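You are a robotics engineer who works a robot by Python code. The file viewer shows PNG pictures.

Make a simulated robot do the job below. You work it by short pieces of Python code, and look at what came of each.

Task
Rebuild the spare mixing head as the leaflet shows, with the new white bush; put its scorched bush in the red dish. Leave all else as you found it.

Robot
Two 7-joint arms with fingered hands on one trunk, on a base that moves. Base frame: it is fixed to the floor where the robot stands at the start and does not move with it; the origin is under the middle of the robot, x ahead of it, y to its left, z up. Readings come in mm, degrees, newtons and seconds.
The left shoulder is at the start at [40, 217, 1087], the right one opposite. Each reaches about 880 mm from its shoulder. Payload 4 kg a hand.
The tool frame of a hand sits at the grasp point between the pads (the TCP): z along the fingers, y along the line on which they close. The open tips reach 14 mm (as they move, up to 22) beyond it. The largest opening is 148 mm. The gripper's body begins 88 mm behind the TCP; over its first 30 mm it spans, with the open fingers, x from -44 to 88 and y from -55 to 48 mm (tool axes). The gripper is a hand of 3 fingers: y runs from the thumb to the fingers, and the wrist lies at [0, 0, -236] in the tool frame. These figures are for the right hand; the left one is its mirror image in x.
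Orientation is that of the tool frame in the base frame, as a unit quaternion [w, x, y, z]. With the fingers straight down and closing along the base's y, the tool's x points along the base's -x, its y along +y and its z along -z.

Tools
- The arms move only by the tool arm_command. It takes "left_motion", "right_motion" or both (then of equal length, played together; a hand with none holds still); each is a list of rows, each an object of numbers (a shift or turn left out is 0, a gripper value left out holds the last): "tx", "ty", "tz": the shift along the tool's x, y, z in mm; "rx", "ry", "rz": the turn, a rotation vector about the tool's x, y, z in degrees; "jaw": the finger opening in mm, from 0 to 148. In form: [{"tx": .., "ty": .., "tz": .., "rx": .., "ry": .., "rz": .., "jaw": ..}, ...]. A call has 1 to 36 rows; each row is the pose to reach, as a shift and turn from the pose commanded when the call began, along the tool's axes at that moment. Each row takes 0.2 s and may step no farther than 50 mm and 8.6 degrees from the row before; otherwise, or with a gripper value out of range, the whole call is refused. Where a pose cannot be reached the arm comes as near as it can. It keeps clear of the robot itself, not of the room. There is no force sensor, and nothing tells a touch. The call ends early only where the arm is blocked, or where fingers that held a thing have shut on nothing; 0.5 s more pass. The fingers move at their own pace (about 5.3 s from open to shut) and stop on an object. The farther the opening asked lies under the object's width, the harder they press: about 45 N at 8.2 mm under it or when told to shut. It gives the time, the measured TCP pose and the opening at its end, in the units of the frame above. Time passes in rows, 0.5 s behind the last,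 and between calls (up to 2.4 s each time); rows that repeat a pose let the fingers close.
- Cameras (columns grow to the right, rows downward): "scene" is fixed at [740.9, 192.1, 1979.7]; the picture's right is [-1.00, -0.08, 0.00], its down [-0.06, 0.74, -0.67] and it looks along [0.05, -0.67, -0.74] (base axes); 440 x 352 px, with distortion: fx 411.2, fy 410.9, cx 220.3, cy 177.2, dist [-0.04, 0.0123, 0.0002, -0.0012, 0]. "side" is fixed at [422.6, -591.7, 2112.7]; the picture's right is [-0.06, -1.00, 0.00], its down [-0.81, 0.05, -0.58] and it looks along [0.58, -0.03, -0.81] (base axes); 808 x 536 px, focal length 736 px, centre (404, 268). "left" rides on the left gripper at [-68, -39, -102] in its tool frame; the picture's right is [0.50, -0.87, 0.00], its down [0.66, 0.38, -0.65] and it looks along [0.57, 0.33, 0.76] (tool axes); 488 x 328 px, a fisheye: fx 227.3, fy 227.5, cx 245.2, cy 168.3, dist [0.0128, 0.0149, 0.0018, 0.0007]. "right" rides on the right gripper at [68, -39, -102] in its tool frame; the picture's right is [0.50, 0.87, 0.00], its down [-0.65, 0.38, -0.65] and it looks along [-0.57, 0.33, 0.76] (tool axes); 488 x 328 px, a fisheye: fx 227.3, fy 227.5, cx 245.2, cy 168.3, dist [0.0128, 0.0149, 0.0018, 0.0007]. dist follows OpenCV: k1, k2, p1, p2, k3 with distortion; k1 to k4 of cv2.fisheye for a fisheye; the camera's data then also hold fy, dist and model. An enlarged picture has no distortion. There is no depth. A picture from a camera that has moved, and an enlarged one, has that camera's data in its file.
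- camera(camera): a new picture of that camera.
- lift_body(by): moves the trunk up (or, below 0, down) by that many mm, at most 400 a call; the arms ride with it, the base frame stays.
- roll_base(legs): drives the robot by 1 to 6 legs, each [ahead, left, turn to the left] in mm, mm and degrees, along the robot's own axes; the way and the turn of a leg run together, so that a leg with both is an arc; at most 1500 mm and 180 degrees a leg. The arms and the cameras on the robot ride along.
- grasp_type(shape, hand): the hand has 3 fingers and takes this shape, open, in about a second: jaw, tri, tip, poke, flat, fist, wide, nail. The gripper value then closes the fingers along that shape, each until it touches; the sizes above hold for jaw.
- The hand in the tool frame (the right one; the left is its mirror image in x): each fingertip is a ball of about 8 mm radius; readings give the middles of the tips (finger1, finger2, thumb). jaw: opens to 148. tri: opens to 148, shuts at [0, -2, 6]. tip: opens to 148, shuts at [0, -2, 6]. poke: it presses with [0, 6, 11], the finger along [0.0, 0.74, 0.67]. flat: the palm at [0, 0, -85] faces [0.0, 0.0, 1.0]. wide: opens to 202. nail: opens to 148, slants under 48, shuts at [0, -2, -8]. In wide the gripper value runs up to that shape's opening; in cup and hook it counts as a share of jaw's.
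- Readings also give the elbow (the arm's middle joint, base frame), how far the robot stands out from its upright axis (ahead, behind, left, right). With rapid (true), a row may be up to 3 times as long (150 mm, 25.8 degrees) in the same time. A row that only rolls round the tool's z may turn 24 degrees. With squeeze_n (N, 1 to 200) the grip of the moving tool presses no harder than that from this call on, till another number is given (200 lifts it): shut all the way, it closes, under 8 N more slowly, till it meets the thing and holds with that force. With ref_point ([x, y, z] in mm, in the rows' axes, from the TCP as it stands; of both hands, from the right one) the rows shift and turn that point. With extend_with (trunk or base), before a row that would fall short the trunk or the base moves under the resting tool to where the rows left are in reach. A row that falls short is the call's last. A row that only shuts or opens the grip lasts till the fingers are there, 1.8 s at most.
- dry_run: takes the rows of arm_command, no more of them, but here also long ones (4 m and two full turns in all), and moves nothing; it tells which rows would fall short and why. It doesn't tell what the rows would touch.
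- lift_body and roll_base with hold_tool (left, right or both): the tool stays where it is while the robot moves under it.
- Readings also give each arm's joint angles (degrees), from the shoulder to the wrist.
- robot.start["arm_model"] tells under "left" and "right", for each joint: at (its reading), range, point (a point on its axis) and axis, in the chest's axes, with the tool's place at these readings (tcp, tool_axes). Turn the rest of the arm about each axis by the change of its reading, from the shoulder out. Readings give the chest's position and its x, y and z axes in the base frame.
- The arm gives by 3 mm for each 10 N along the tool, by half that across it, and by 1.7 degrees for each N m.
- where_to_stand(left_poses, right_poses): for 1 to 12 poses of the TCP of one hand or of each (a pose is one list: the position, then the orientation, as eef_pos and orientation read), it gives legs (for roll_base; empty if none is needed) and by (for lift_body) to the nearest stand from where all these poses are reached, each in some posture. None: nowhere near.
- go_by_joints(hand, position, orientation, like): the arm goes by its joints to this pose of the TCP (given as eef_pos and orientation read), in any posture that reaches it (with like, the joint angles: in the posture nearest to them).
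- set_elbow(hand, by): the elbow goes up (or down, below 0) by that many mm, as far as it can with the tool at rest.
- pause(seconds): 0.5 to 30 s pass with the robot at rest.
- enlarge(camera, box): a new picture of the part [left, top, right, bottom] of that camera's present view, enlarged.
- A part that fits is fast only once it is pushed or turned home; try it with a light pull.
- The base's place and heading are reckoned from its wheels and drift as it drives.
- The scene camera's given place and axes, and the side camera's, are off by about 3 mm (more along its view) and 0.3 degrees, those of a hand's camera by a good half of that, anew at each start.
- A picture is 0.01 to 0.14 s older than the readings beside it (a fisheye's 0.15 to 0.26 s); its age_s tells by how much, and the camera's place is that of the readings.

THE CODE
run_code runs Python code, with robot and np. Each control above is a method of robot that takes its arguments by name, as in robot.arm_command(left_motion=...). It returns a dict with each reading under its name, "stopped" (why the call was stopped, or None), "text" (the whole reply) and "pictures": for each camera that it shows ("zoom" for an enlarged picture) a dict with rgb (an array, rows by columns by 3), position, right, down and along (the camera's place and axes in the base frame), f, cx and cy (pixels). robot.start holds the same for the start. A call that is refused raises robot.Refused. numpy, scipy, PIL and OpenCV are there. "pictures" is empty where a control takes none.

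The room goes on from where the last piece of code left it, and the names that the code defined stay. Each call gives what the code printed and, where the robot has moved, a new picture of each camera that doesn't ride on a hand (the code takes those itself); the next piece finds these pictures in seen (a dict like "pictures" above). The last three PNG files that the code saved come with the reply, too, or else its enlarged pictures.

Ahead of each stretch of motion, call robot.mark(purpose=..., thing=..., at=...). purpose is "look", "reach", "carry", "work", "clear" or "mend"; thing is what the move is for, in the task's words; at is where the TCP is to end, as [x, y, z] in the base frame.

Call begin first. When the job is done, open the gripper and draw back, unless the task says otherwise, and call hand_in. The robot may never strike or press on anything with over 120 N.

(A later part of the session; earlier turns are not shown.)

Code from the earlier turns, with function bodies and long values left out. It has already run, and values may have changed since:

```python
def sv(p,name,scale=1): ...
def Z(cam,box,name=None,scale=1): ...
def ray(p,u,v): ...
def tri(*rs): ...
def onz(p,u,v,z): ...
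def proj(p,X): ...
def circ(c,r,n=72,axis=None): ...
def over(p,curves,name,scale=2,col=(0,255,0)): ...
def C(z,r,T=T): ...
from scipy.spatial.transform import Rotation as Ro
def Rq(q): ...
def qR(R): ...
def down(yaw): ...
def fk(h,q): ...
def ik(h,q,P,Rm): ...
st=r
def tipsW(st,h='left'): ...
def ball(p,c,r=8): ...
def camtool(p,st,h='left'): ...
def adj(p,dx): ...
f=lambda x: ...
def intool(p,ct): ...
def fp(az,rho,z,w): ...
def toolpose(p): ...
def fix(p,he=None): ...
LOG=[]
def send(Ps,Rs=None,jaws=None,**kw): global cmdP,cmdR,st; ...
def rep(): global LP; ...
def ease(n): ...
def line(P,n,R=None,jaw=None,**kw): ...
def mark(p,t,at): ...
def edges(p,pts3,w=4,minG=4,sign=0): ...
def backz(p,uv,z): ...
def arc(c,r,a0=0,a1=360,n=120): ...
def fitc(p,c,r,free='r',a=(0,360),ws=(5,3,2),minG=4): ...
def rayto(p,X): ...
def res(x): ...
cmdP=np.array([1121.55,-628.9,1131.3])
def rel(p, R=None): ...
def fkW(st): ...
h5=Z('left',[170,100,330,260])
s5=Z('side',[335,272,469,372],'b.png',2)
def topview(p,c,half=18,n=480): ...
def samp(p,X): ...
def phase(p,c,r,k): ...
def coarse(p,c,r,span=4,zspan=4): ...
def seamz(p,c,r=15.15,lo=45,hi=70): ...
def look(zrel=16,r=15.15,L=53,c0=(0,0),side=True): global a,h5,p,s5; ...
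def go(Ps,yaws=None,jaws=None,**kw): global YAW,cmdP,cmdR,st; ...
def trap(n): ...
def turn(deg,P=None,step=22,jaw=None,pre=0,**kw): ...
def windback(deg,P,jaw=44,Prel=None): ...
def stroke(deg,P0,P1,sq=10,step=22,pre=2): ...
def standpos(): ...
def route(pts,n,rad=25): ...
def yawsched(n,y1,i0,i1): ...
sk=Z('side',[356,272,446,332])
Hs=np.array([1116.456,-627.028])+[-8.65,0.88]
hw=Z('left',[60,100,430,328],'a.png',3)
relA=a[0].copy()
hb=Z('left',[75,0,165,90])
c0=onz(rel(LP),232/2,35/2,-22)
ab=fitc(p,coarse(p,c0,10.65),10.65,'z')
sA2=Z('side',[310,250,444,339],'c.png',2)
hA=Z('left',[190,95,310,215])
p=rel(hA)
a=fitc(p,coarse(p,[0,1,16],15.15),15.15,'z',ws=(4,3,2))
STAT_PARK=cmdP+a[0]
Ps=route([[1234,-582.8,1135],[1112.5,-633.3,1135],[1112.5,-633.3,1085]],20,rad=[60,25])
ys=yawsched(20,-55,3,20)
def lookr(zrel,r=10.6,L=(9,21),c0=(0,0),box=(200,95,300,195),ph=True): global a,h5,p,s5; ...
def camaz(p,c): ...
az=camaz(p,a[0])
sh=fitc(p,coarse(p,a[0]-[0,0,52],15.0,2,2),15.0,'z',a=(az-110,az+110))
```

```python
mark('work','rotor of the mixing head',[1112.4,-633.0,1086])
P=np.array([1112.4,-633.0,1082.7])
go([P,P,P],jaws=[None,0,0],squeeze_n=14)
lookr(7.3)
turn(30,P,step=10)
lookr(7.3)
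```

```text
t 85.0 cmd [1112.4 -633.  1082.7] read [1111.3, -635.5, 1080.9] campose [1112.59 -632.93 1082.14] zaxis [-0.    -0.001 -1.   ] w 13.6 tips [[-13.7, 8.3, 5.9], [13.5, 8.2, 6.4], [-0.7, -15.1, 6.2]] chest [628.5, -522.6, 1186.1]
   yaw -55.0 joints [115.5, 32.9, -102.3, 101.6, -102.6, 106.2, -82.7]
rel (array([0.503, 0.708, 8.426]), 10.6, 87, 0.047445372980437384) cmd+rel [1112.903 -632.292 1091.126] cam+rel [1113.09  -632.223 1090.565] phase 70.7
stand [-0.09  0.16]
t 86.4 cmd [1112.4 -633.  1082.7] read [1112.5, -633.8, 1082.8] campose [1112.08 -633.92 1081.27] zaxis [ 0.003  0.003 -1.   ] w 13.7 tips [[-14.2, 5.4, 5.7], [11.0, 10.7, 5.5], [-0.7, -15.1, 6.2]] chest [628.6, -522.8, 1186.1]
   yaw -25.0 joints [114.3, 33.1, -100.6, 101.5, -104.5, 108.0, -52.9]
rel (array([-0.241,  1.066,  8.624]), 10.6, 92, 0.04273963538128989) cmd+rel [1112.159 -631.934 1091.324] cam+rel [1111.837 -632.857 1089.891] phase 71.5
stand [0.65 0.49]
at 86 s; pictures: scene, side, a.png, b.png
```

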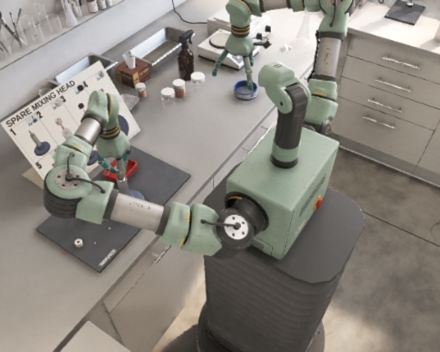

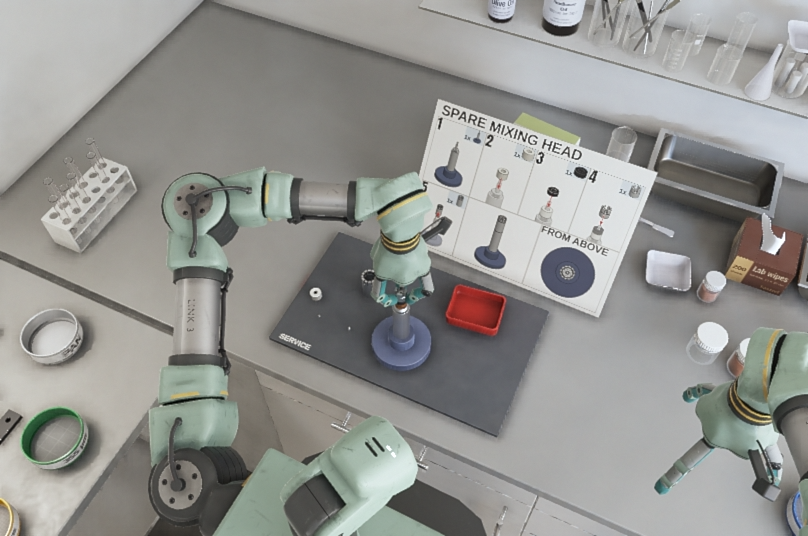

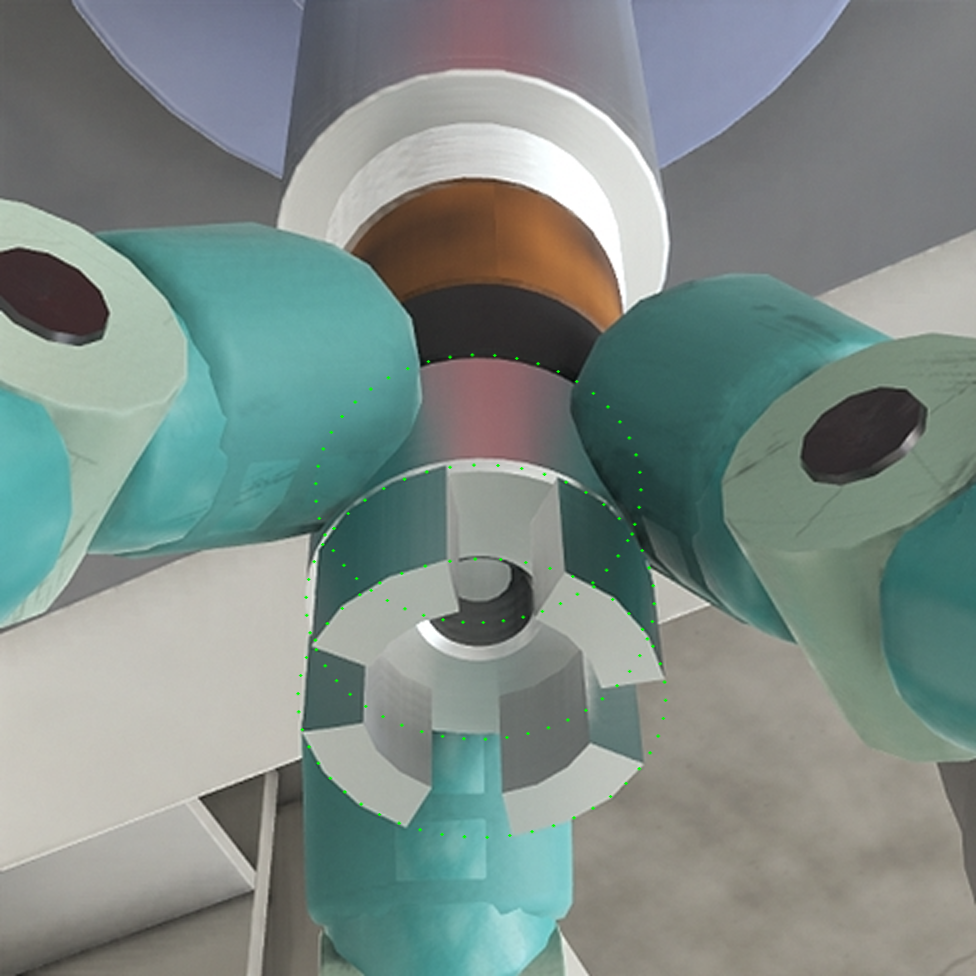

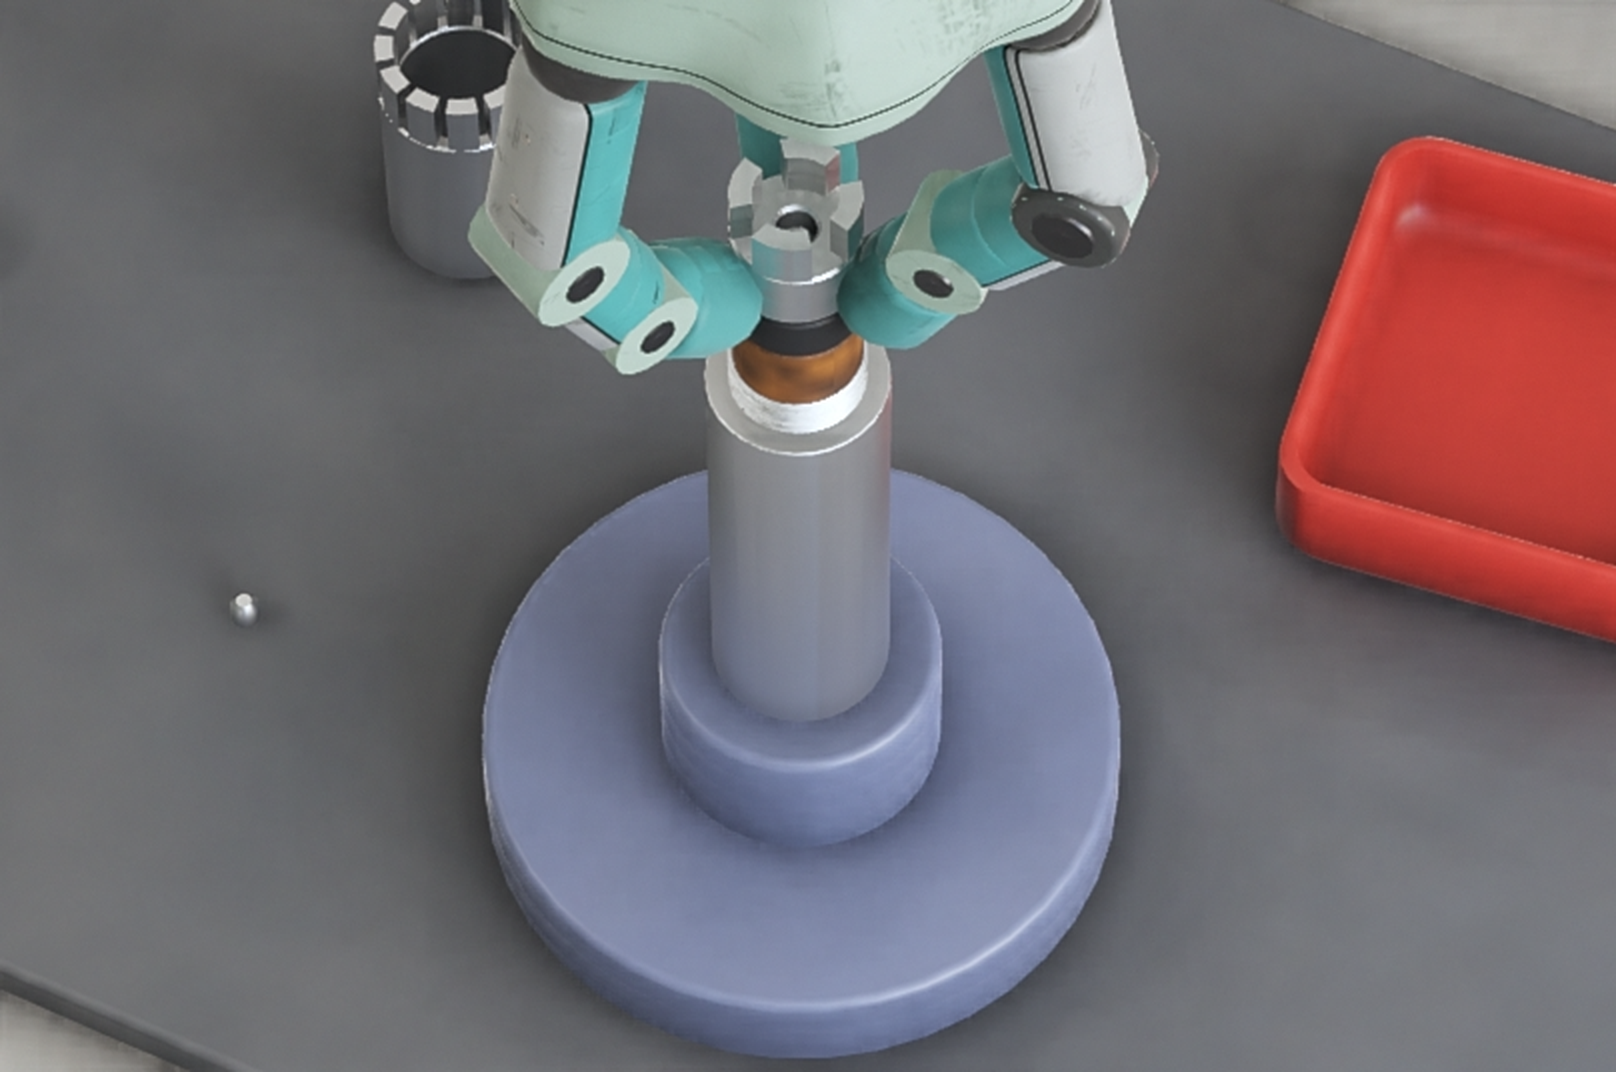

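```python
RP=robot.camera(camera='right')['pictures']['right']
rP=np.mean([l[2]['right_eef_pos'] for l in LOG[-10:]],0); rR=Ro.from_quat([Rq(l[2]['right_orientation']).as_quat() for l in LOG[-10:]]).mean(); print(rP,qR(rR))
azp=np.radians(-155); hv=-np.array([np.cos(azp),np.sin(azp),0]); fv=np.array([0,0,-1.])
cy_,cz_=0.741,0.671
yt=cy_*fv-cz_*hv; zt=cz_*fv+cy_*hv; yt/=np.linalg.norm(yt); zt/=np.linalg.norm(zt)
RT=Ro.from_matrix(np.c_[np.cross(yt,zt),yt,zt])
HXY=np.array([1112.7,-633.0]); tipT=np.r_[HXY,923.4]-40*hv; tcpT=tipT-RT.apply([0,6,11]); print(tcpT)
def rrows(Ps,Rs=None):
    rows=[]
    for i,P in enumerate(Ps):
        d=rR.inv().apply(np.array(P)-rP); row=dict(tx=float(d[0]),ty=float(d[1]),tz=float(d[2]))
        if Rs is not None:
            rv=(rR.inv()*Rs[i]).as_rotvec(degrees=True); row.update(rx=float(rv[0]),ry=float(rv[1]),rz=float(rv[2]))
        rows.append(row)
    return rows
n=26; rv=(rR.inv()*RT).as_rotvec(); print(np.degrees(rv))
pre=tcpT+[0,0,22]-12*hv
sR=np.r_[trap(22),np.ones(4)]; Rs=[rR*Ro.from_rotvec(rv*k) for k in sR]
mid=pre-150*hv+[0,-20,170]
Ps=[(1-k)**2*rP+2*k*(1-k)*mid+k*k*pre for k in ease(n)]
q=st['right_joint angles'];A=np.array(st['chest axes']).T;cp=np.array(st['chest position'])
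for i in range(0,n,3):
    q,e,el=ik('right',q,A.T@(Ps[i]-cp),A.T@Rs[i].as_matrix()); print(i,Ps[i].round(),q.round(),round(e,1),(A@el+cp).round())
print(robot.dry_run(right_motion=rrows(Ps,Rs))['text'])
```

```text
[  773.98 -1019.07  1179.05] [-0.0005002669469630421, 0.2601200441638645, 0.9655740842261411, 0.0020000570040239972]
[1072.708 -651.649  935.231]
[  18.926  -59.437 -134.546]
0 [  775. -1017.  1179.] [ -9. 141.  13. 109. -68.  87.  84.] 0.0 [ 502. -958. 1467.]
3 [ 793. -984. 1172.] [ -7. 139.  19. 120. -72.  77.  82.] 0.0 [ 486. -958. 1464.]
6 [ 828. -926. 1157.] [ -9. 141.  27. 132. -77.  63.  87.] 0.0 [ 503. -954. 1470.]
9 [ 872. -856. 1132.] [-17. 147.  37. 140. -90.  49. 100.] 0.0 [ 559. -944. 1482.]
12 [ 922. -789. 1098.] [ -45.  147.   65.  144. -121.   69.  105.] 3.9 [ 665. -997. 1407.]
15 [ 970. -733. 1057.] [ -66.  147.   78.  144. -145.   82.   89.] 39.7 [  720. -1027.  1312.]
18 [1013. -693. 1014.] [ -66.  147.   67.  139. -159.   68.   85.] 95.5 [  720. -1029.  1307.]
21 [1044. -668.  978.] [ -66.  147.   61.  133. -164.   55.   78.] 137.3 [  720. -1030.  1304.]
24 [1061. -657.  959.] [ -66.  147.   61.  131. -164.   56.   80.] 170.2 [  720. -1030.  1304.]
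right hand would fall short: row 14, 15, 16, 17, 18, 19, 20, 21, 22, 23, 24, 25, 26 (row 14: joint 2, 4 at its end (1 is at the shoulder); short by 18.0 mm and 5.0 degrees; another posture of the arm reaches the last pose; with extend_with the robot looks for a place from which the rows are in reach)
right fingertips at the last pose, as now bent (base frame): [[1070.0, -731.0, 924.0], [1010.0, -603.0, 924.0], [1115.0, -632.0, 1015.0]]
at 86 s; pictures: scene, side
```

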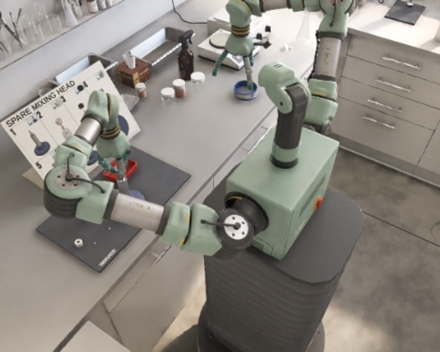

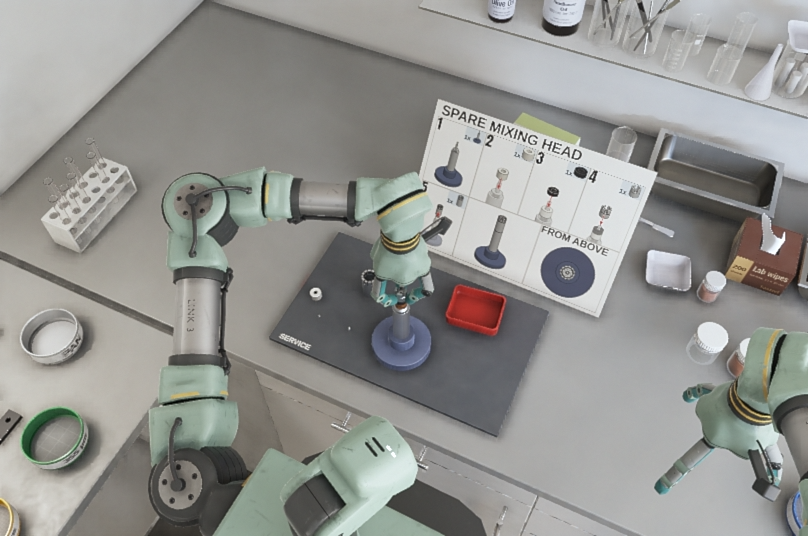

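```python
rng=np.random.default_rng(0); q0=np.array(st['right_joint angles']); sols=[]
stage=tcpT-170*hv+[0,-60,150]; print(stage)
for t in range(40):
    qi=np.array([rng.uniform(0,80),rng.uniform(20,80),rng.uniform(-100,100),100,rng.uniform(-140,140),rng.uniform(-100,100),rng.uniform(-150,150)])
    q,e,el=ik('right',qi,A.T@(tcpT-cp),A.T@RT.as_matrix())
    if e<.2:
        q2,e2,el2=ik('right',q,A.T@(stage-cp),A.T@RT.as_matrix()); sols.append((np.abs(q2-q0).sum(),q,A@el+cp,q2,e2))
sols.sort(key=lambda s:s[0])
for s_ in sols[:14]: print(round(s_[0]),s_[1].round(),s_[2].round(),s_[3].round(),round(s_[4],1))
```

```text
[ 918.636 -783.494 1085.231]
450 [  74.   20.  -90.  121. -164.   72.   35.] [ 798. -979. 1088.] [  92.   55.  -76.  144. -128.   71.   25.] 23.7
461 [  77.   19.  -94.  121. -163.   70.   39.] [ 802. -981. 1104.] [  97.   56.  -82.  144. -127.   67.   27.] 24.3
463 [  77.   19.  -94.  121. -163.   69.   40.] [ 802. -981. 1106.] [  97.   56.  -83.  144. -127.   66.   28.] 24.4
810 [ 119.   -6. -146.  121.  164.   44.  131.] [ 862. -845. 1340.] [ 154.   30. -147.  144.  164.   20.  127.] 91.6
820 [  56.   17.  -70.  121.   63.  -89. -118.] [ 773. -946.  995.] [  74.   50.  -54.  144.  100.  -88. -114.] 20.9
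820 [ 120.   -7. -147.  121.    5.  -44.  -22.] [ 863. -836. 1345.] [ 148.   37. -147.  144.   27.  -21.  -74.] 38.2
821 [  57.   17.  -72.  121.   62.  -87. -117.] [ 776. -950. 1003.] [  76.   51.  -56.  144.   99.  -86. -115.] 21.2
822 [  43.   10.  -54.  121.   65. -102. -127.] [ 757. -892.  933.] [  63.   42.  -37.  144.  109. -106. -110.] 17.7
826 [  66.   19.  -81.  121.   60.  -80. -111.] [ 786. -969. 1044.] [  86.   54.  -69.  144.   94.  -76. -116.] 22.9
839 [  28.   -5.  -35.  121.   66. -121. -140.] [ 743. -782.  880.] [  54.   31.  -23.  144.  123. -129. -101.] 14.2
841 [  78.   19.  -95.  121.   54.  -69. -101.] [ 804. -981. 1111.] [ 103.   56.  -90.  144.   87.  -62. -116.] 25.3
860 [  98.   13. -119.  121.   40.  -53.  -78.] [ 832. -959. 1222.] [ 137.   47. -134.  144.   60.  -32. -103.] 29.2
862 [  95.   15. -115.  121.   43.  -55.  -83.] [ 827. -967. 1203.] [ 131.   51. -126.  144.   68.  -39. -109.] 28.6
at 86 s; pictures: none, as the robot has not moved
```

```python
def presspose(azd,r=40):
    hv=-np.array([np.cos(np.radians(azd)),np.sin(np.radians(azd)),0]); yt=cy_*fv-cz_*hv; zt=cz_*fv+cy_*hv; yt/=np.linalg.norm(yt); zt/=np.linalg.norm(zt)
    RT=Ro.from_matrix(np.c_[np.cross(yt,zt),yt,zt]); return np.r_[HXY,923.4]-r*hv-RT.apply([0,6,11]),RT,hv
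stage=np.array([980,-840,1070.])
for azd in (-145,-135):
    tcpT,RT,hv=presspose(azd); print(azd,tcpT)
    for j1,j3 in ((45,-55),(60,-70),(75,-90),(90,-110),(105,-125)):
        q,e,el=ik('right',[j1,20,j3,115,-150,70,35],A.T@(tcpT-cp),A.T@RT.as_matrix())
        q2,e2,el2=ik('right',q,A.T@(stage-cp),A.T@RT.as_matrix())
        print('  ',q.round(),round(e,1),(A@el+cp).round(),q2.round(),round(e2,1))
        if azd==-145 and j1==75: qs=q2
for k in np.linspace(0,1,11):
    pp,RR,pts,_=fk('right',q0+(qs-q0)*k); print(k.round(1),(A@pp+cp).round(),(A@pts[5]+cp).round(),(A@pts[3]+cp).round())
```

```text
-145 [1076.554 -658.31   935.231]
   [  62.   21.  -74.  117. -152.   72.    6.] 0.0 [ 770. -976. 1031.] [  73.   53.  -59.  125. -113.   74.  -16.] 0.0
   [  68.   22.  -82.  117. -150.   66.   14.] 0.0 [ 776. -987. 1060.] [  81.   55.  -70.  125. -108.   66.  -13.] 0.0
   [  76.   23.  -91.  117. -148.   58.   24.] 0.0 [ 785. -995. 1100.] [  93.   56.  -85.  125. -103.   55.  -10.] 0.0
   [  83.   22. -100.  117. -148.   51.   34.] 0.0 [ 795. -997. 1140.] [ 106.   56. -102.  125.  -97.   44.   -7.] 0.0
   [  89.   21. -107.  117. -150.   45.   43.] 0.0 [ 802. -993. 1169.] [ 118.   53. -119.  125.  -89.   33.   -6.] 0.0
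-135 [1081.498 -664.202  935.231]
   [  63.   23.  -73.  111. -135.   66.  -10.] 0.0 [ 766. -984. 1039.] [  74.   52.  -60.  118. -102.   74.  -33.] 0.0
   [  69.   24.  -81.  111. -132.   58.   -4.] 0.0 [ 772. -995. 1070.] [ 81.  54. -70. 118. -96.  67. -32.] 0.0
   [  78.   24.  -92.  111. -128.   48.    5.] 0.0 [  780. -1003.  1112.] [ 92.  55. -85. 118. -89.  57. -31.] 0.0
   [  86.   23. -103.  111. -127.   37.   16.] 0.0 [  791. -1002.  1157.] [ 104.   55. -100.  118.  -81.   48.  -32.] 0.0
   [  92.   21. -111.  111. -128.   29.   25.] 0.0 [ 799. -996. 1190.] [ 113.   54. -112.  118.  -72.   40.  -35.] 0.0
0.0 [  770. -1017.  1182.] [  770. -1017.  1418.] [ 502. -956. 1469.]
0.1 [  733. -1057.  1174.] [  701. -1057.  1407.] [ 438. -969. 1438.]
0.2 [  708. -1081.  1149.] [  648. -1086.  1377.] [ 388. -983. 1392.]
0.3 [  704. -1091.  1116.] [  617. -1104.  1335.] [ 358. -999. 1339.]
0.4 [  722. -1088.  1082.] [  612. -1112.  1289.] [  349. -1017.  1283.]
0.5 [  759. -1072.  1054.] [  630. -1110.  1248.] [  361. -1037.  1232.]
0.6 [  808. -1043.  1038.] [  666. -1097.  1218.] [  391. -1056.  1192.]
0.7 [  862. -1002.  1035.] [  713. -1072.  1204.] [  436. -1074.  1166.]
0.8 [ 912. -952. 1043.] [  761. -1036.  1203.] [  490. -1087.  1159.]
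0.9 [ 952. -896. 1056.] [ 804. -991. 1213.] [  547. -1093.  1171.]
1.0 [ 980. -840. 1070.] [ 837. -940. 1228.] [  602. -1089.  1200.]
at 86 s; pictures: none, as the robot has not moved
```

```python
mark('work','rotor of the mixing head',[1112.8,-632.6,1083.5])
windback(-60,[1112.8,-632.6,1083.5],jaw=36,Prel=cmdP)
tcpT,RT,hv=presspose(-140)
mark('reach','foot of the spare mixing head, to steady it',tcpT)
r=robot.grasp_type(shape='poke',hand='right'); print(r['right_fingertips'],r['right_grip_width'])
r=robot.go_by_joints(hand='right',position=stage.tolist(),orientation=qR(RT),like=[78,54,-66,122,-105,69,-23]); print(r['stopped'],r['text']); st=r
RP=robot.camera(camera='right')['pictures']['right']; sv(RP,'a.png',2)
Z('side',[360,270,630,450],'b.png',1.5)
```

```text
t 89.0 cmd [1112.8 -632.6 1083.5] read [1112.2, -633.6, 1083.6] campose [1112.43 -633.39 1084.08] zaxis [ 0.005  0.002 -1.   ] w 36.1 tips [[-22.3, 12.6, 6.4], [21.2, 13.3, 6.3], [0.2, -25.7, 5.5]] chest [628.9, -522.3, 1186.1]
   yaw -85.0 joints [117.1, 32.6, -104.3, 101.5, -101.0, 104.7, -112.4]
[[15.0, 8.6, -30.1], [-14.9, 7.7, -27.2], [-0.4, 4.9, 4.1]] 0.2
None t: 95.2
left_eef_pos: [1112.3, -633.2, 1083.5]
left_orientation: [0.0, 0.675, 0.738, 0.001]
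left_grip_width: 36.1
left_shape: jaw
left_fingertips: [[-22.3, 12.6, 6.4], [21.2, 13.3, 6.3], [0.2, -25.7, 5.5]]
left_joint angles: [116.5, 32.8, -103.2, 101.6, -101.9, 105.9, -112.5]
left_elbow: [1108.0, -351.7, 1324.6]
right_eef_pos: [980.6, -840.9, 1070.5]
right_orientation: [-0.367, 0.828, -0.389, 0.171]
right_grip_width: 0.2
right_shape: poke
right_fingertips: [[17.1, 8.3, -33.0], [-17.6, 8.8, -32.1], [0.4, 0.4, 5.9]]
right_joint angles: [77.9, 53.8, -64.3, 122.7, -104.6, 69.8, -22.1]
right_elbow: [612.5, -1084.3, 1148.1]
trunk travel left (down, up): [-356.0, 149.0]
robot x, y, heading: [623.9, -517.8, -30.0]
stands out: [542.0, 276.0, 459.0, 569.0]
chest position: [630.1, -523.5, 1183.6]
chest axes: [[0.8638, -0.5039, -0.0044], [0.5039, 0.8638, 0.0005], [0.0035, -0.0027, 1.0]]
at 95 s; pictures: scene, side, a.png, b.png
```

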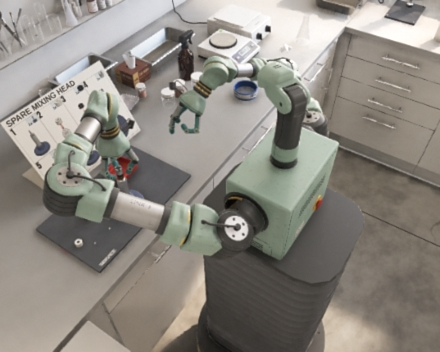

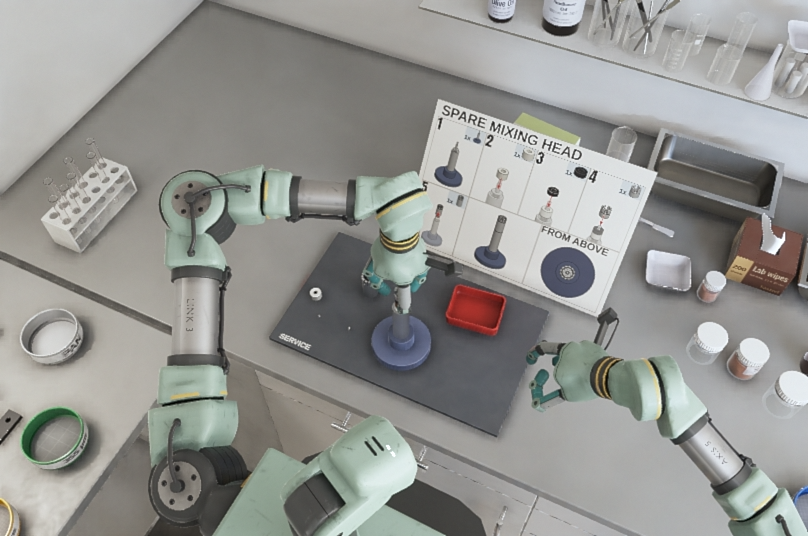

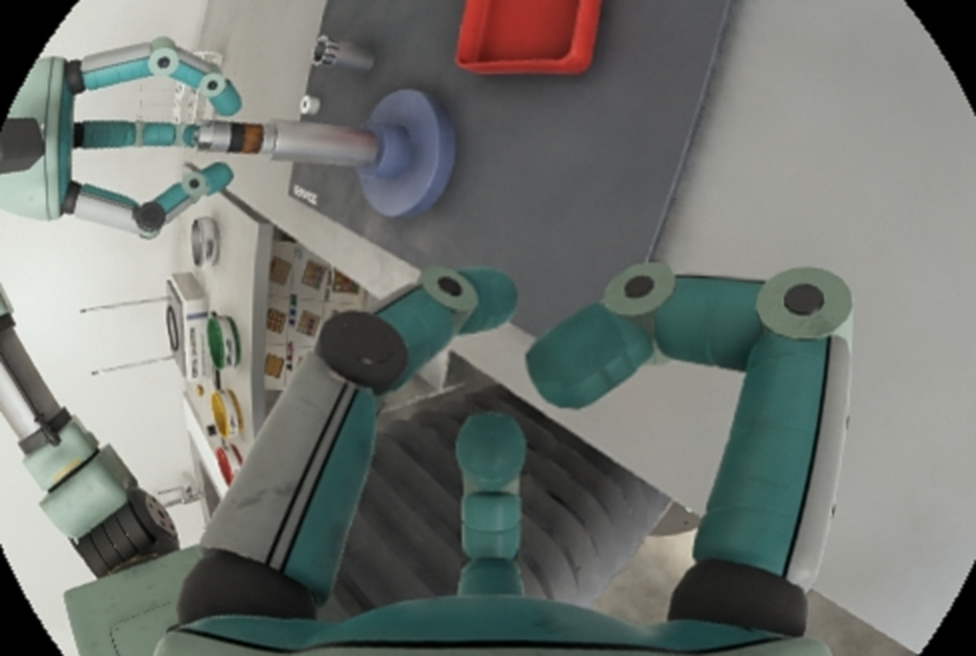

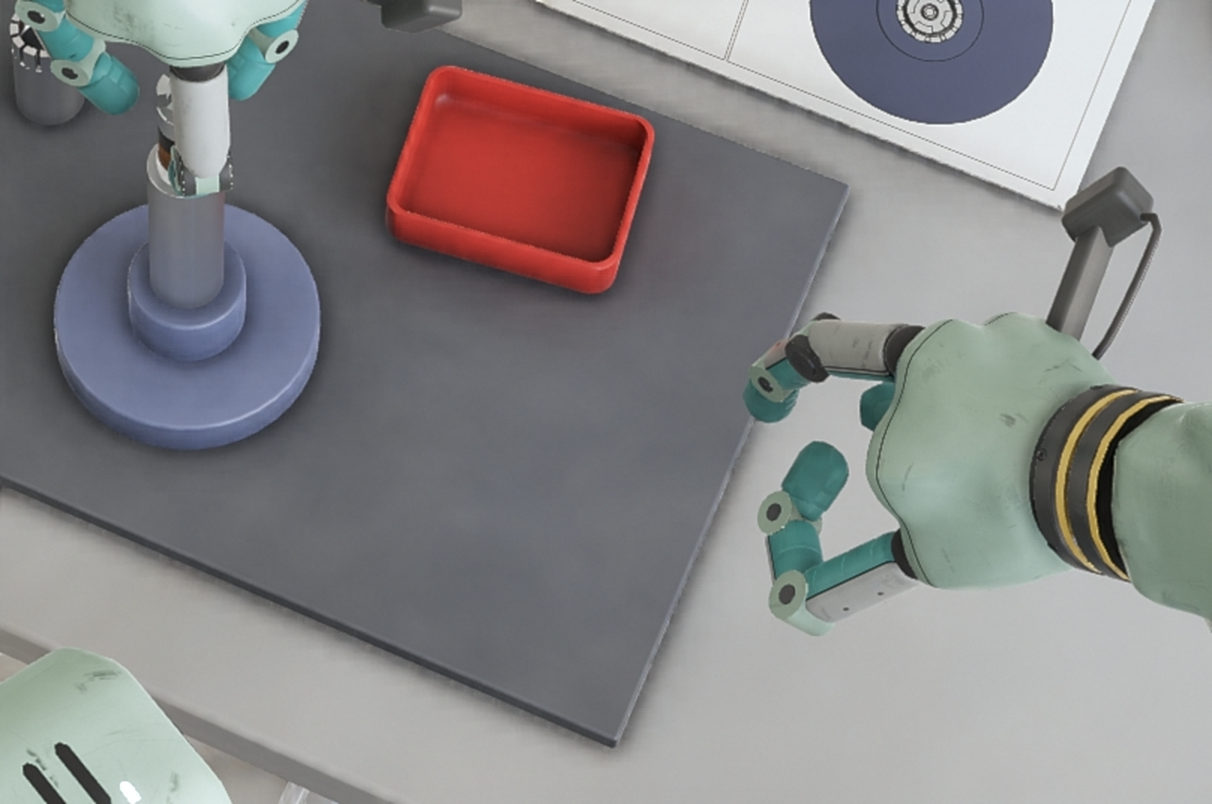

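```python
z1=Z('right',[65,25,150,110],'a.png',2)
z2=Z('right',[135,0,220,82],'b.png',2)
z3=Z('right',[160,35,245,120])
c=coarse(z3,[*HXY,921.5],55,8,8); ft=fitc(z3,c,55,'z',a=(-40,150)); print(ft)
over(z3,[circ([*HXY,923.4],54),circ([*HXY,906.4],55),circ([*HXY,923.4],24)],'c.png',2)
```

```text
(array([1111.565, -633.674,  926.973]), 55, 88, 0.08496881356343877)
at 95 s; pictures: a.png, b.png, c.png
```

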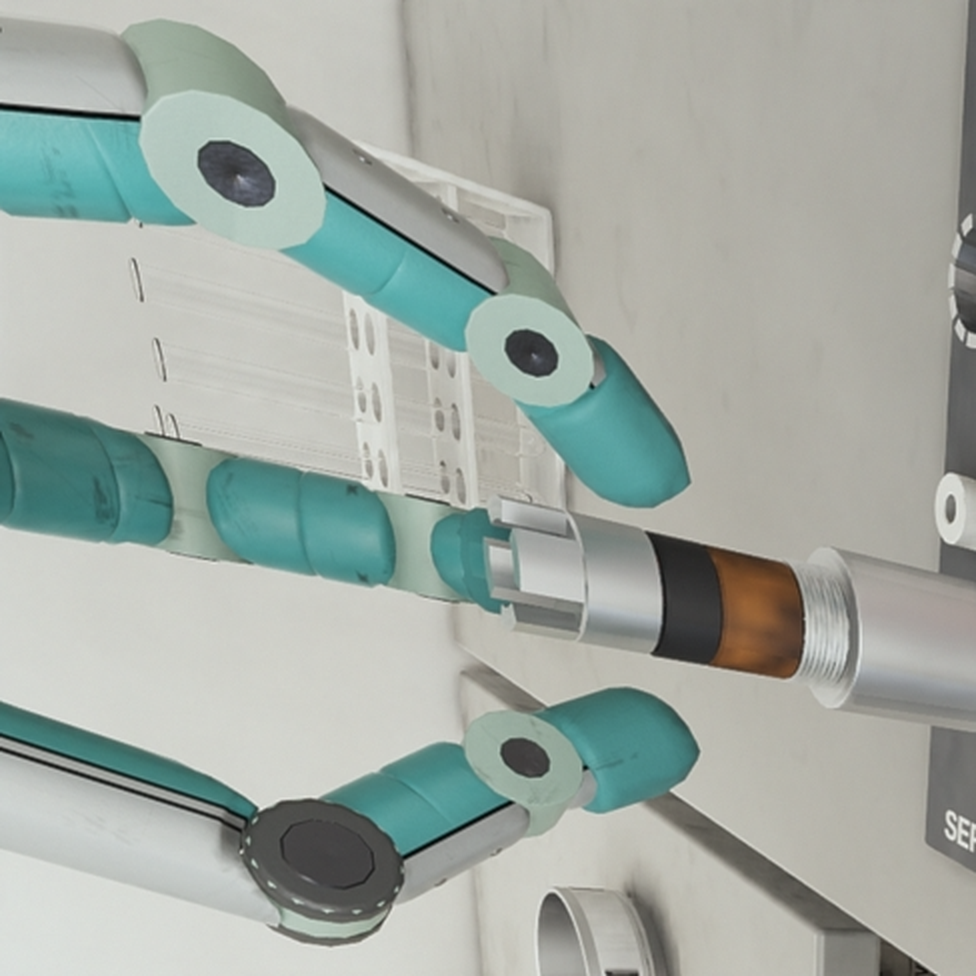

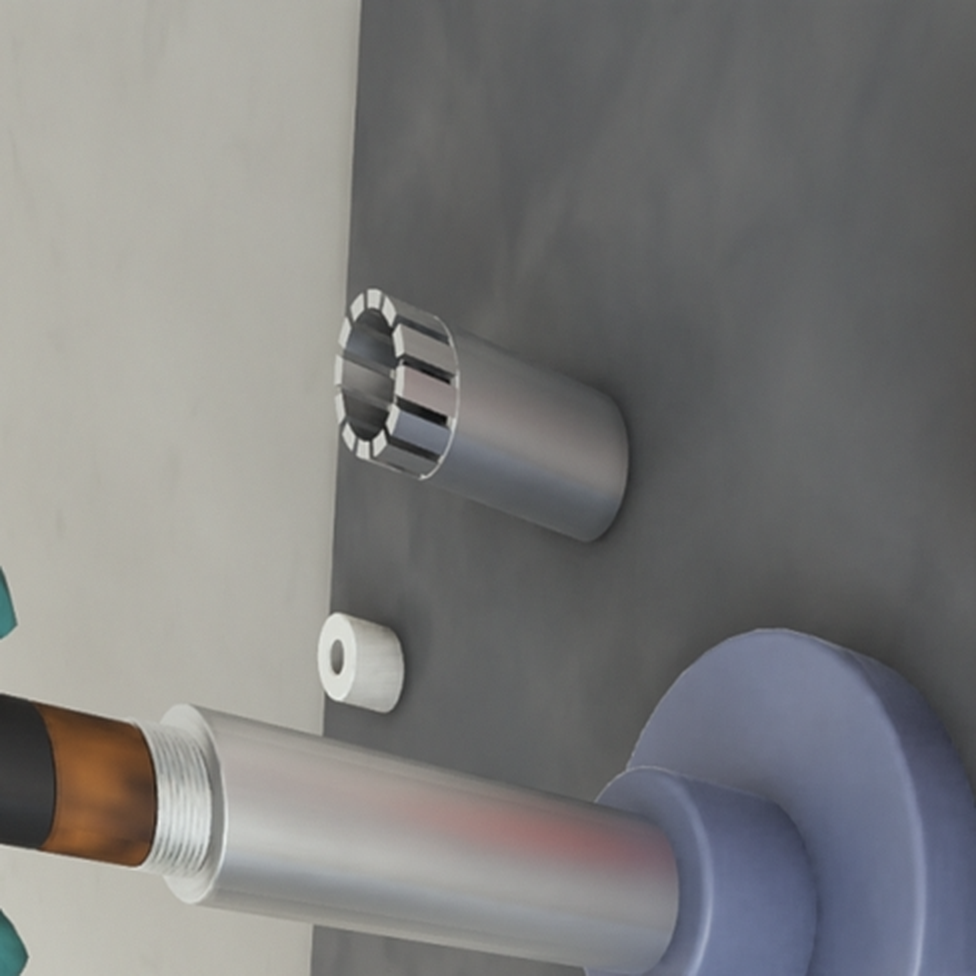

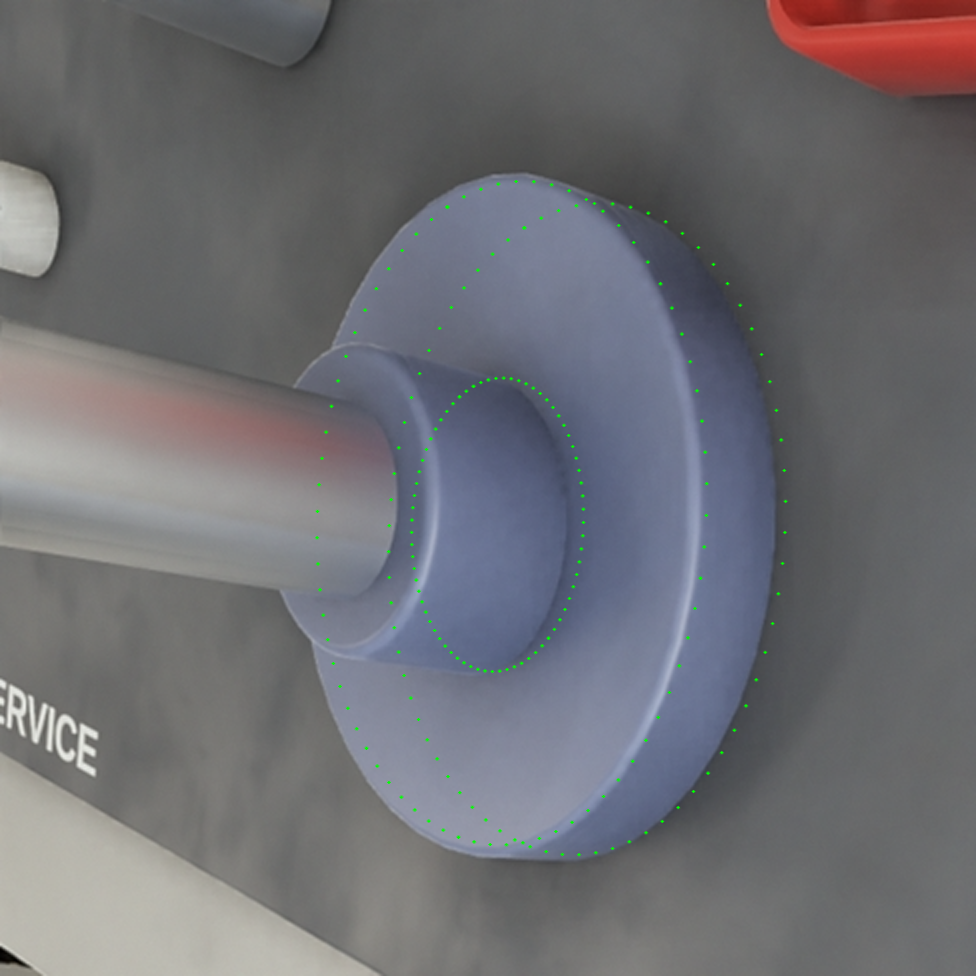

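```python
rP=stage.copy(); rR=RT
def rgo(Ps,**kw):
    global rP,st
    st=robot.arm_command(right_motion=rrows(Ps),**kw); rP=np.array(Ps[-1],float)
    print('R t',st['t'],'cmd',rP.round(1),'read',st['right_eef_pos'],st['right_fingertips'],st['right_joint angles'],'L',st['left_eef_pos'],'chest',st['chest position'],st['stopped'])
pre=np.r_[HXY,942]-39*hv-RT.apply([0,0.4,6])
mid=pre-45*hv+[0,0,50]
rgo([(1-k)**2*rP+2*k*(1-k)*mid+k*k*pre for k in ease(12)])
RP=robot.camera(camera='right')['pictures']['right']; sv(RP,'a.png',2)
z3=Z('right',[150,50,330,230]); over(z3,[circ([*HXY,926],54),circ([*HXY,926],24),ball(z3,tipsW(st,'right')[2])],'c.png',2)
s5=Z('side',[335,282,469,382],'b.png',2)
```

```text
R t 98.7 cmd [1079.6 -660.8  946.3] read [1081.0, -661.6, 945.0] [[17.1, 8.3, -33.0], [-17.6, 8.8, -32.1], [0.4, 0.4, 5.9]] [67.5, 22.7, -77.0, 115.3, -141.7, 66.6, 3.3] L [1112.1, -632.5, 1082.4] chest [630.6, -521.2, 1183.8] None
at 99 s; pictures: scene, side, a.png, c.png, b.png
```

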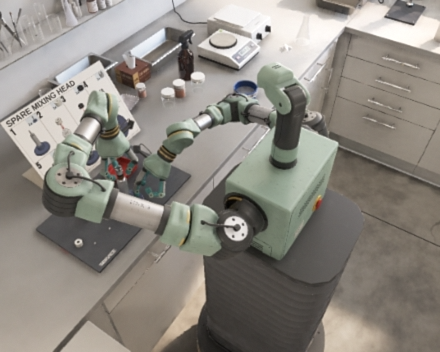

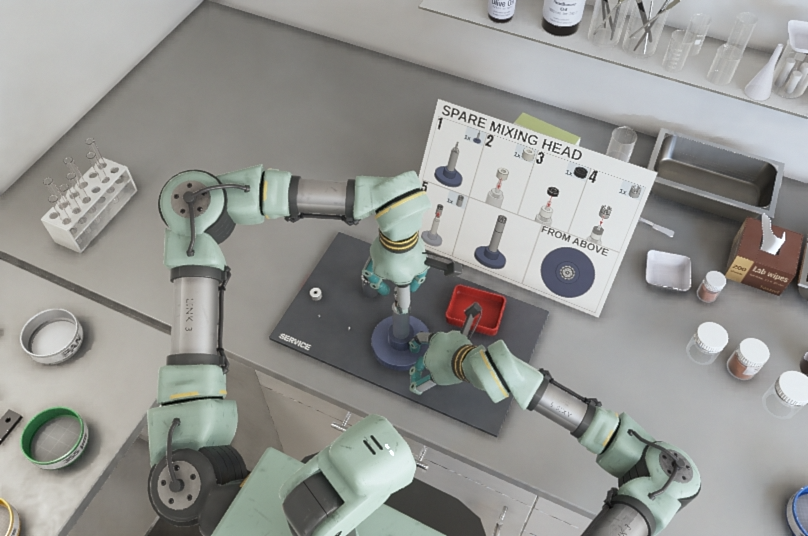

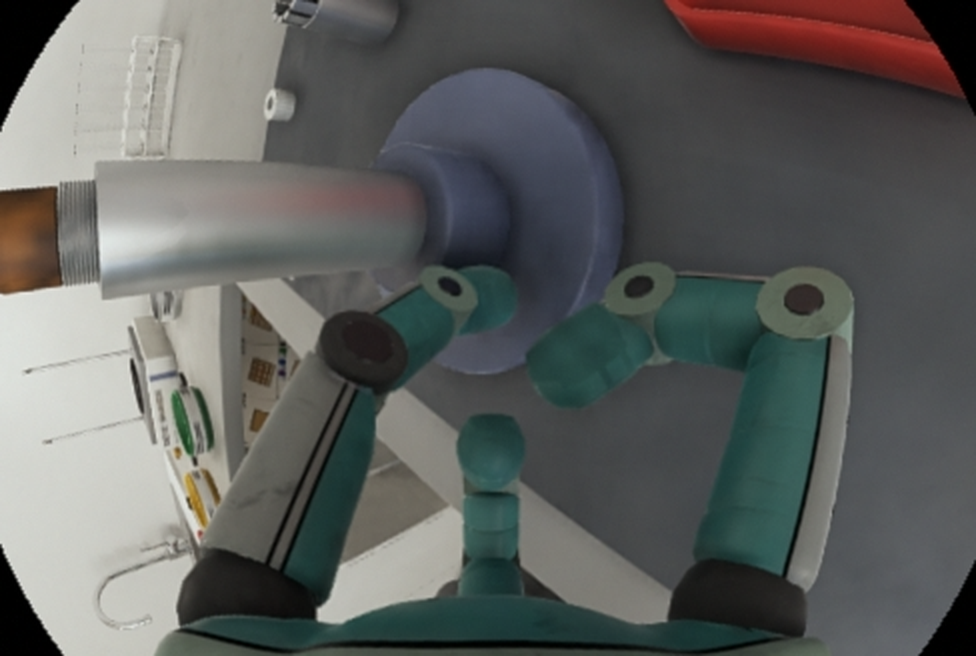

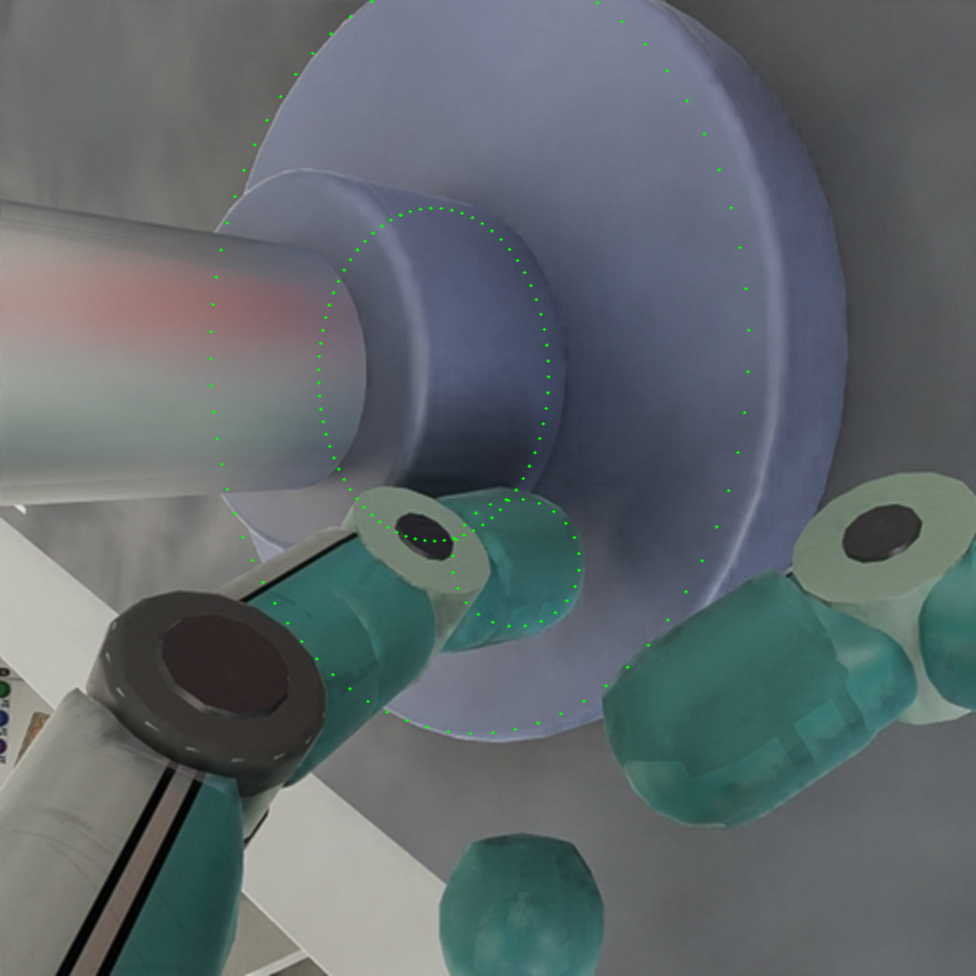

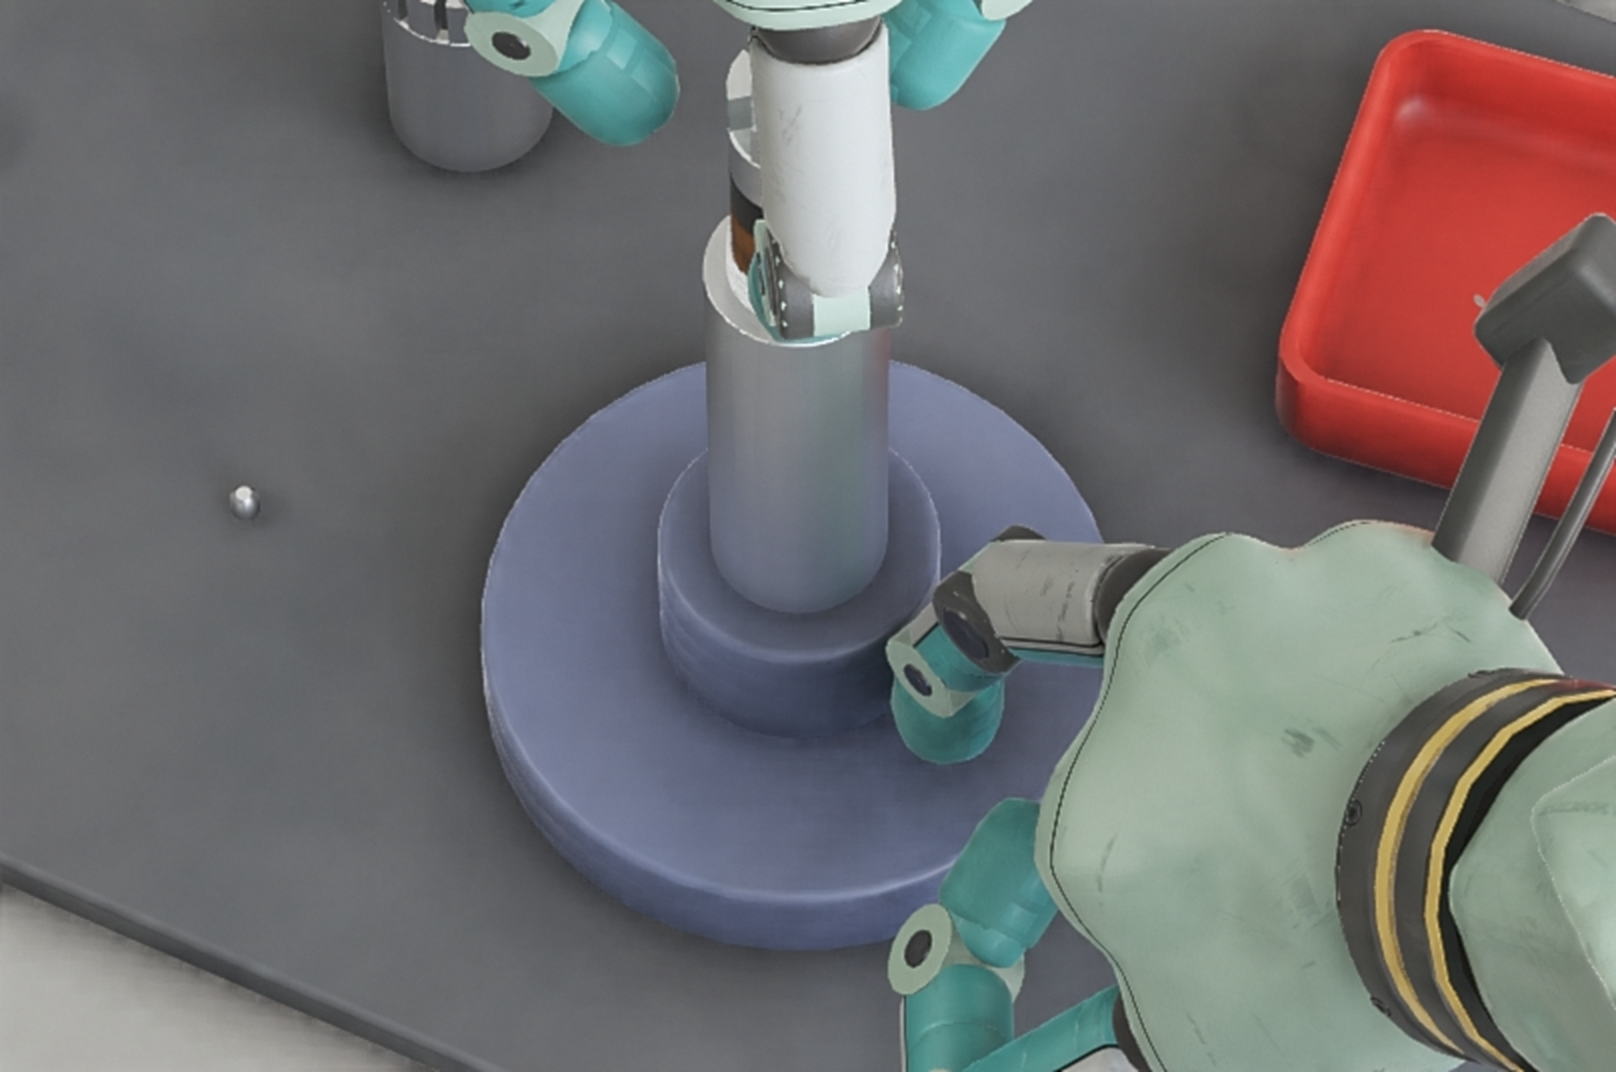

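```python
def standpos():
    c=fitc(s5,[1108.9,-626.2,900],55.3,'n',a=(100,190),minG=2,ws=(8,5,3,2))[0]; return (c[:2]-[1108.23,-626.73]).round(2)
print(standpos())
mark('work','foot of the spare mixing head, to steady it',rP+[0,0,-15])
p0=rP.copy(); rgo([p0+(np.array([0,0,-15.])+0.8*hv)*k for k in ease(5)])
RP2=robot.camera(camera='right')['pictures']['right']; sv(RP2,'a.png',2); print(RP2['position']-RP['position'])
s5=Z('side',[335,282,469,382],'b.png',2); print(standpos())
```

```text
[0.92 0.88]
R t 100.2 cmd [1080.2 -660.2  931.3] read [1079.5, -660.9, 936.7] [[17.1, 8.3, -33.0], [-17.6, 8.8, -32.1], [0.0, -1.9, 6.5]] [66.1, 22.8, -77.3, 115.1, -142.9, 65.4, 3.1] L [1112.5, -632.3, 1083.6] chest [627.9, -521.7, 1183.4] None
[-2.8  1.5 -7. ]
[1.11 1.16]
at 100 s; pictures: scene, side, a.png, b.png
```

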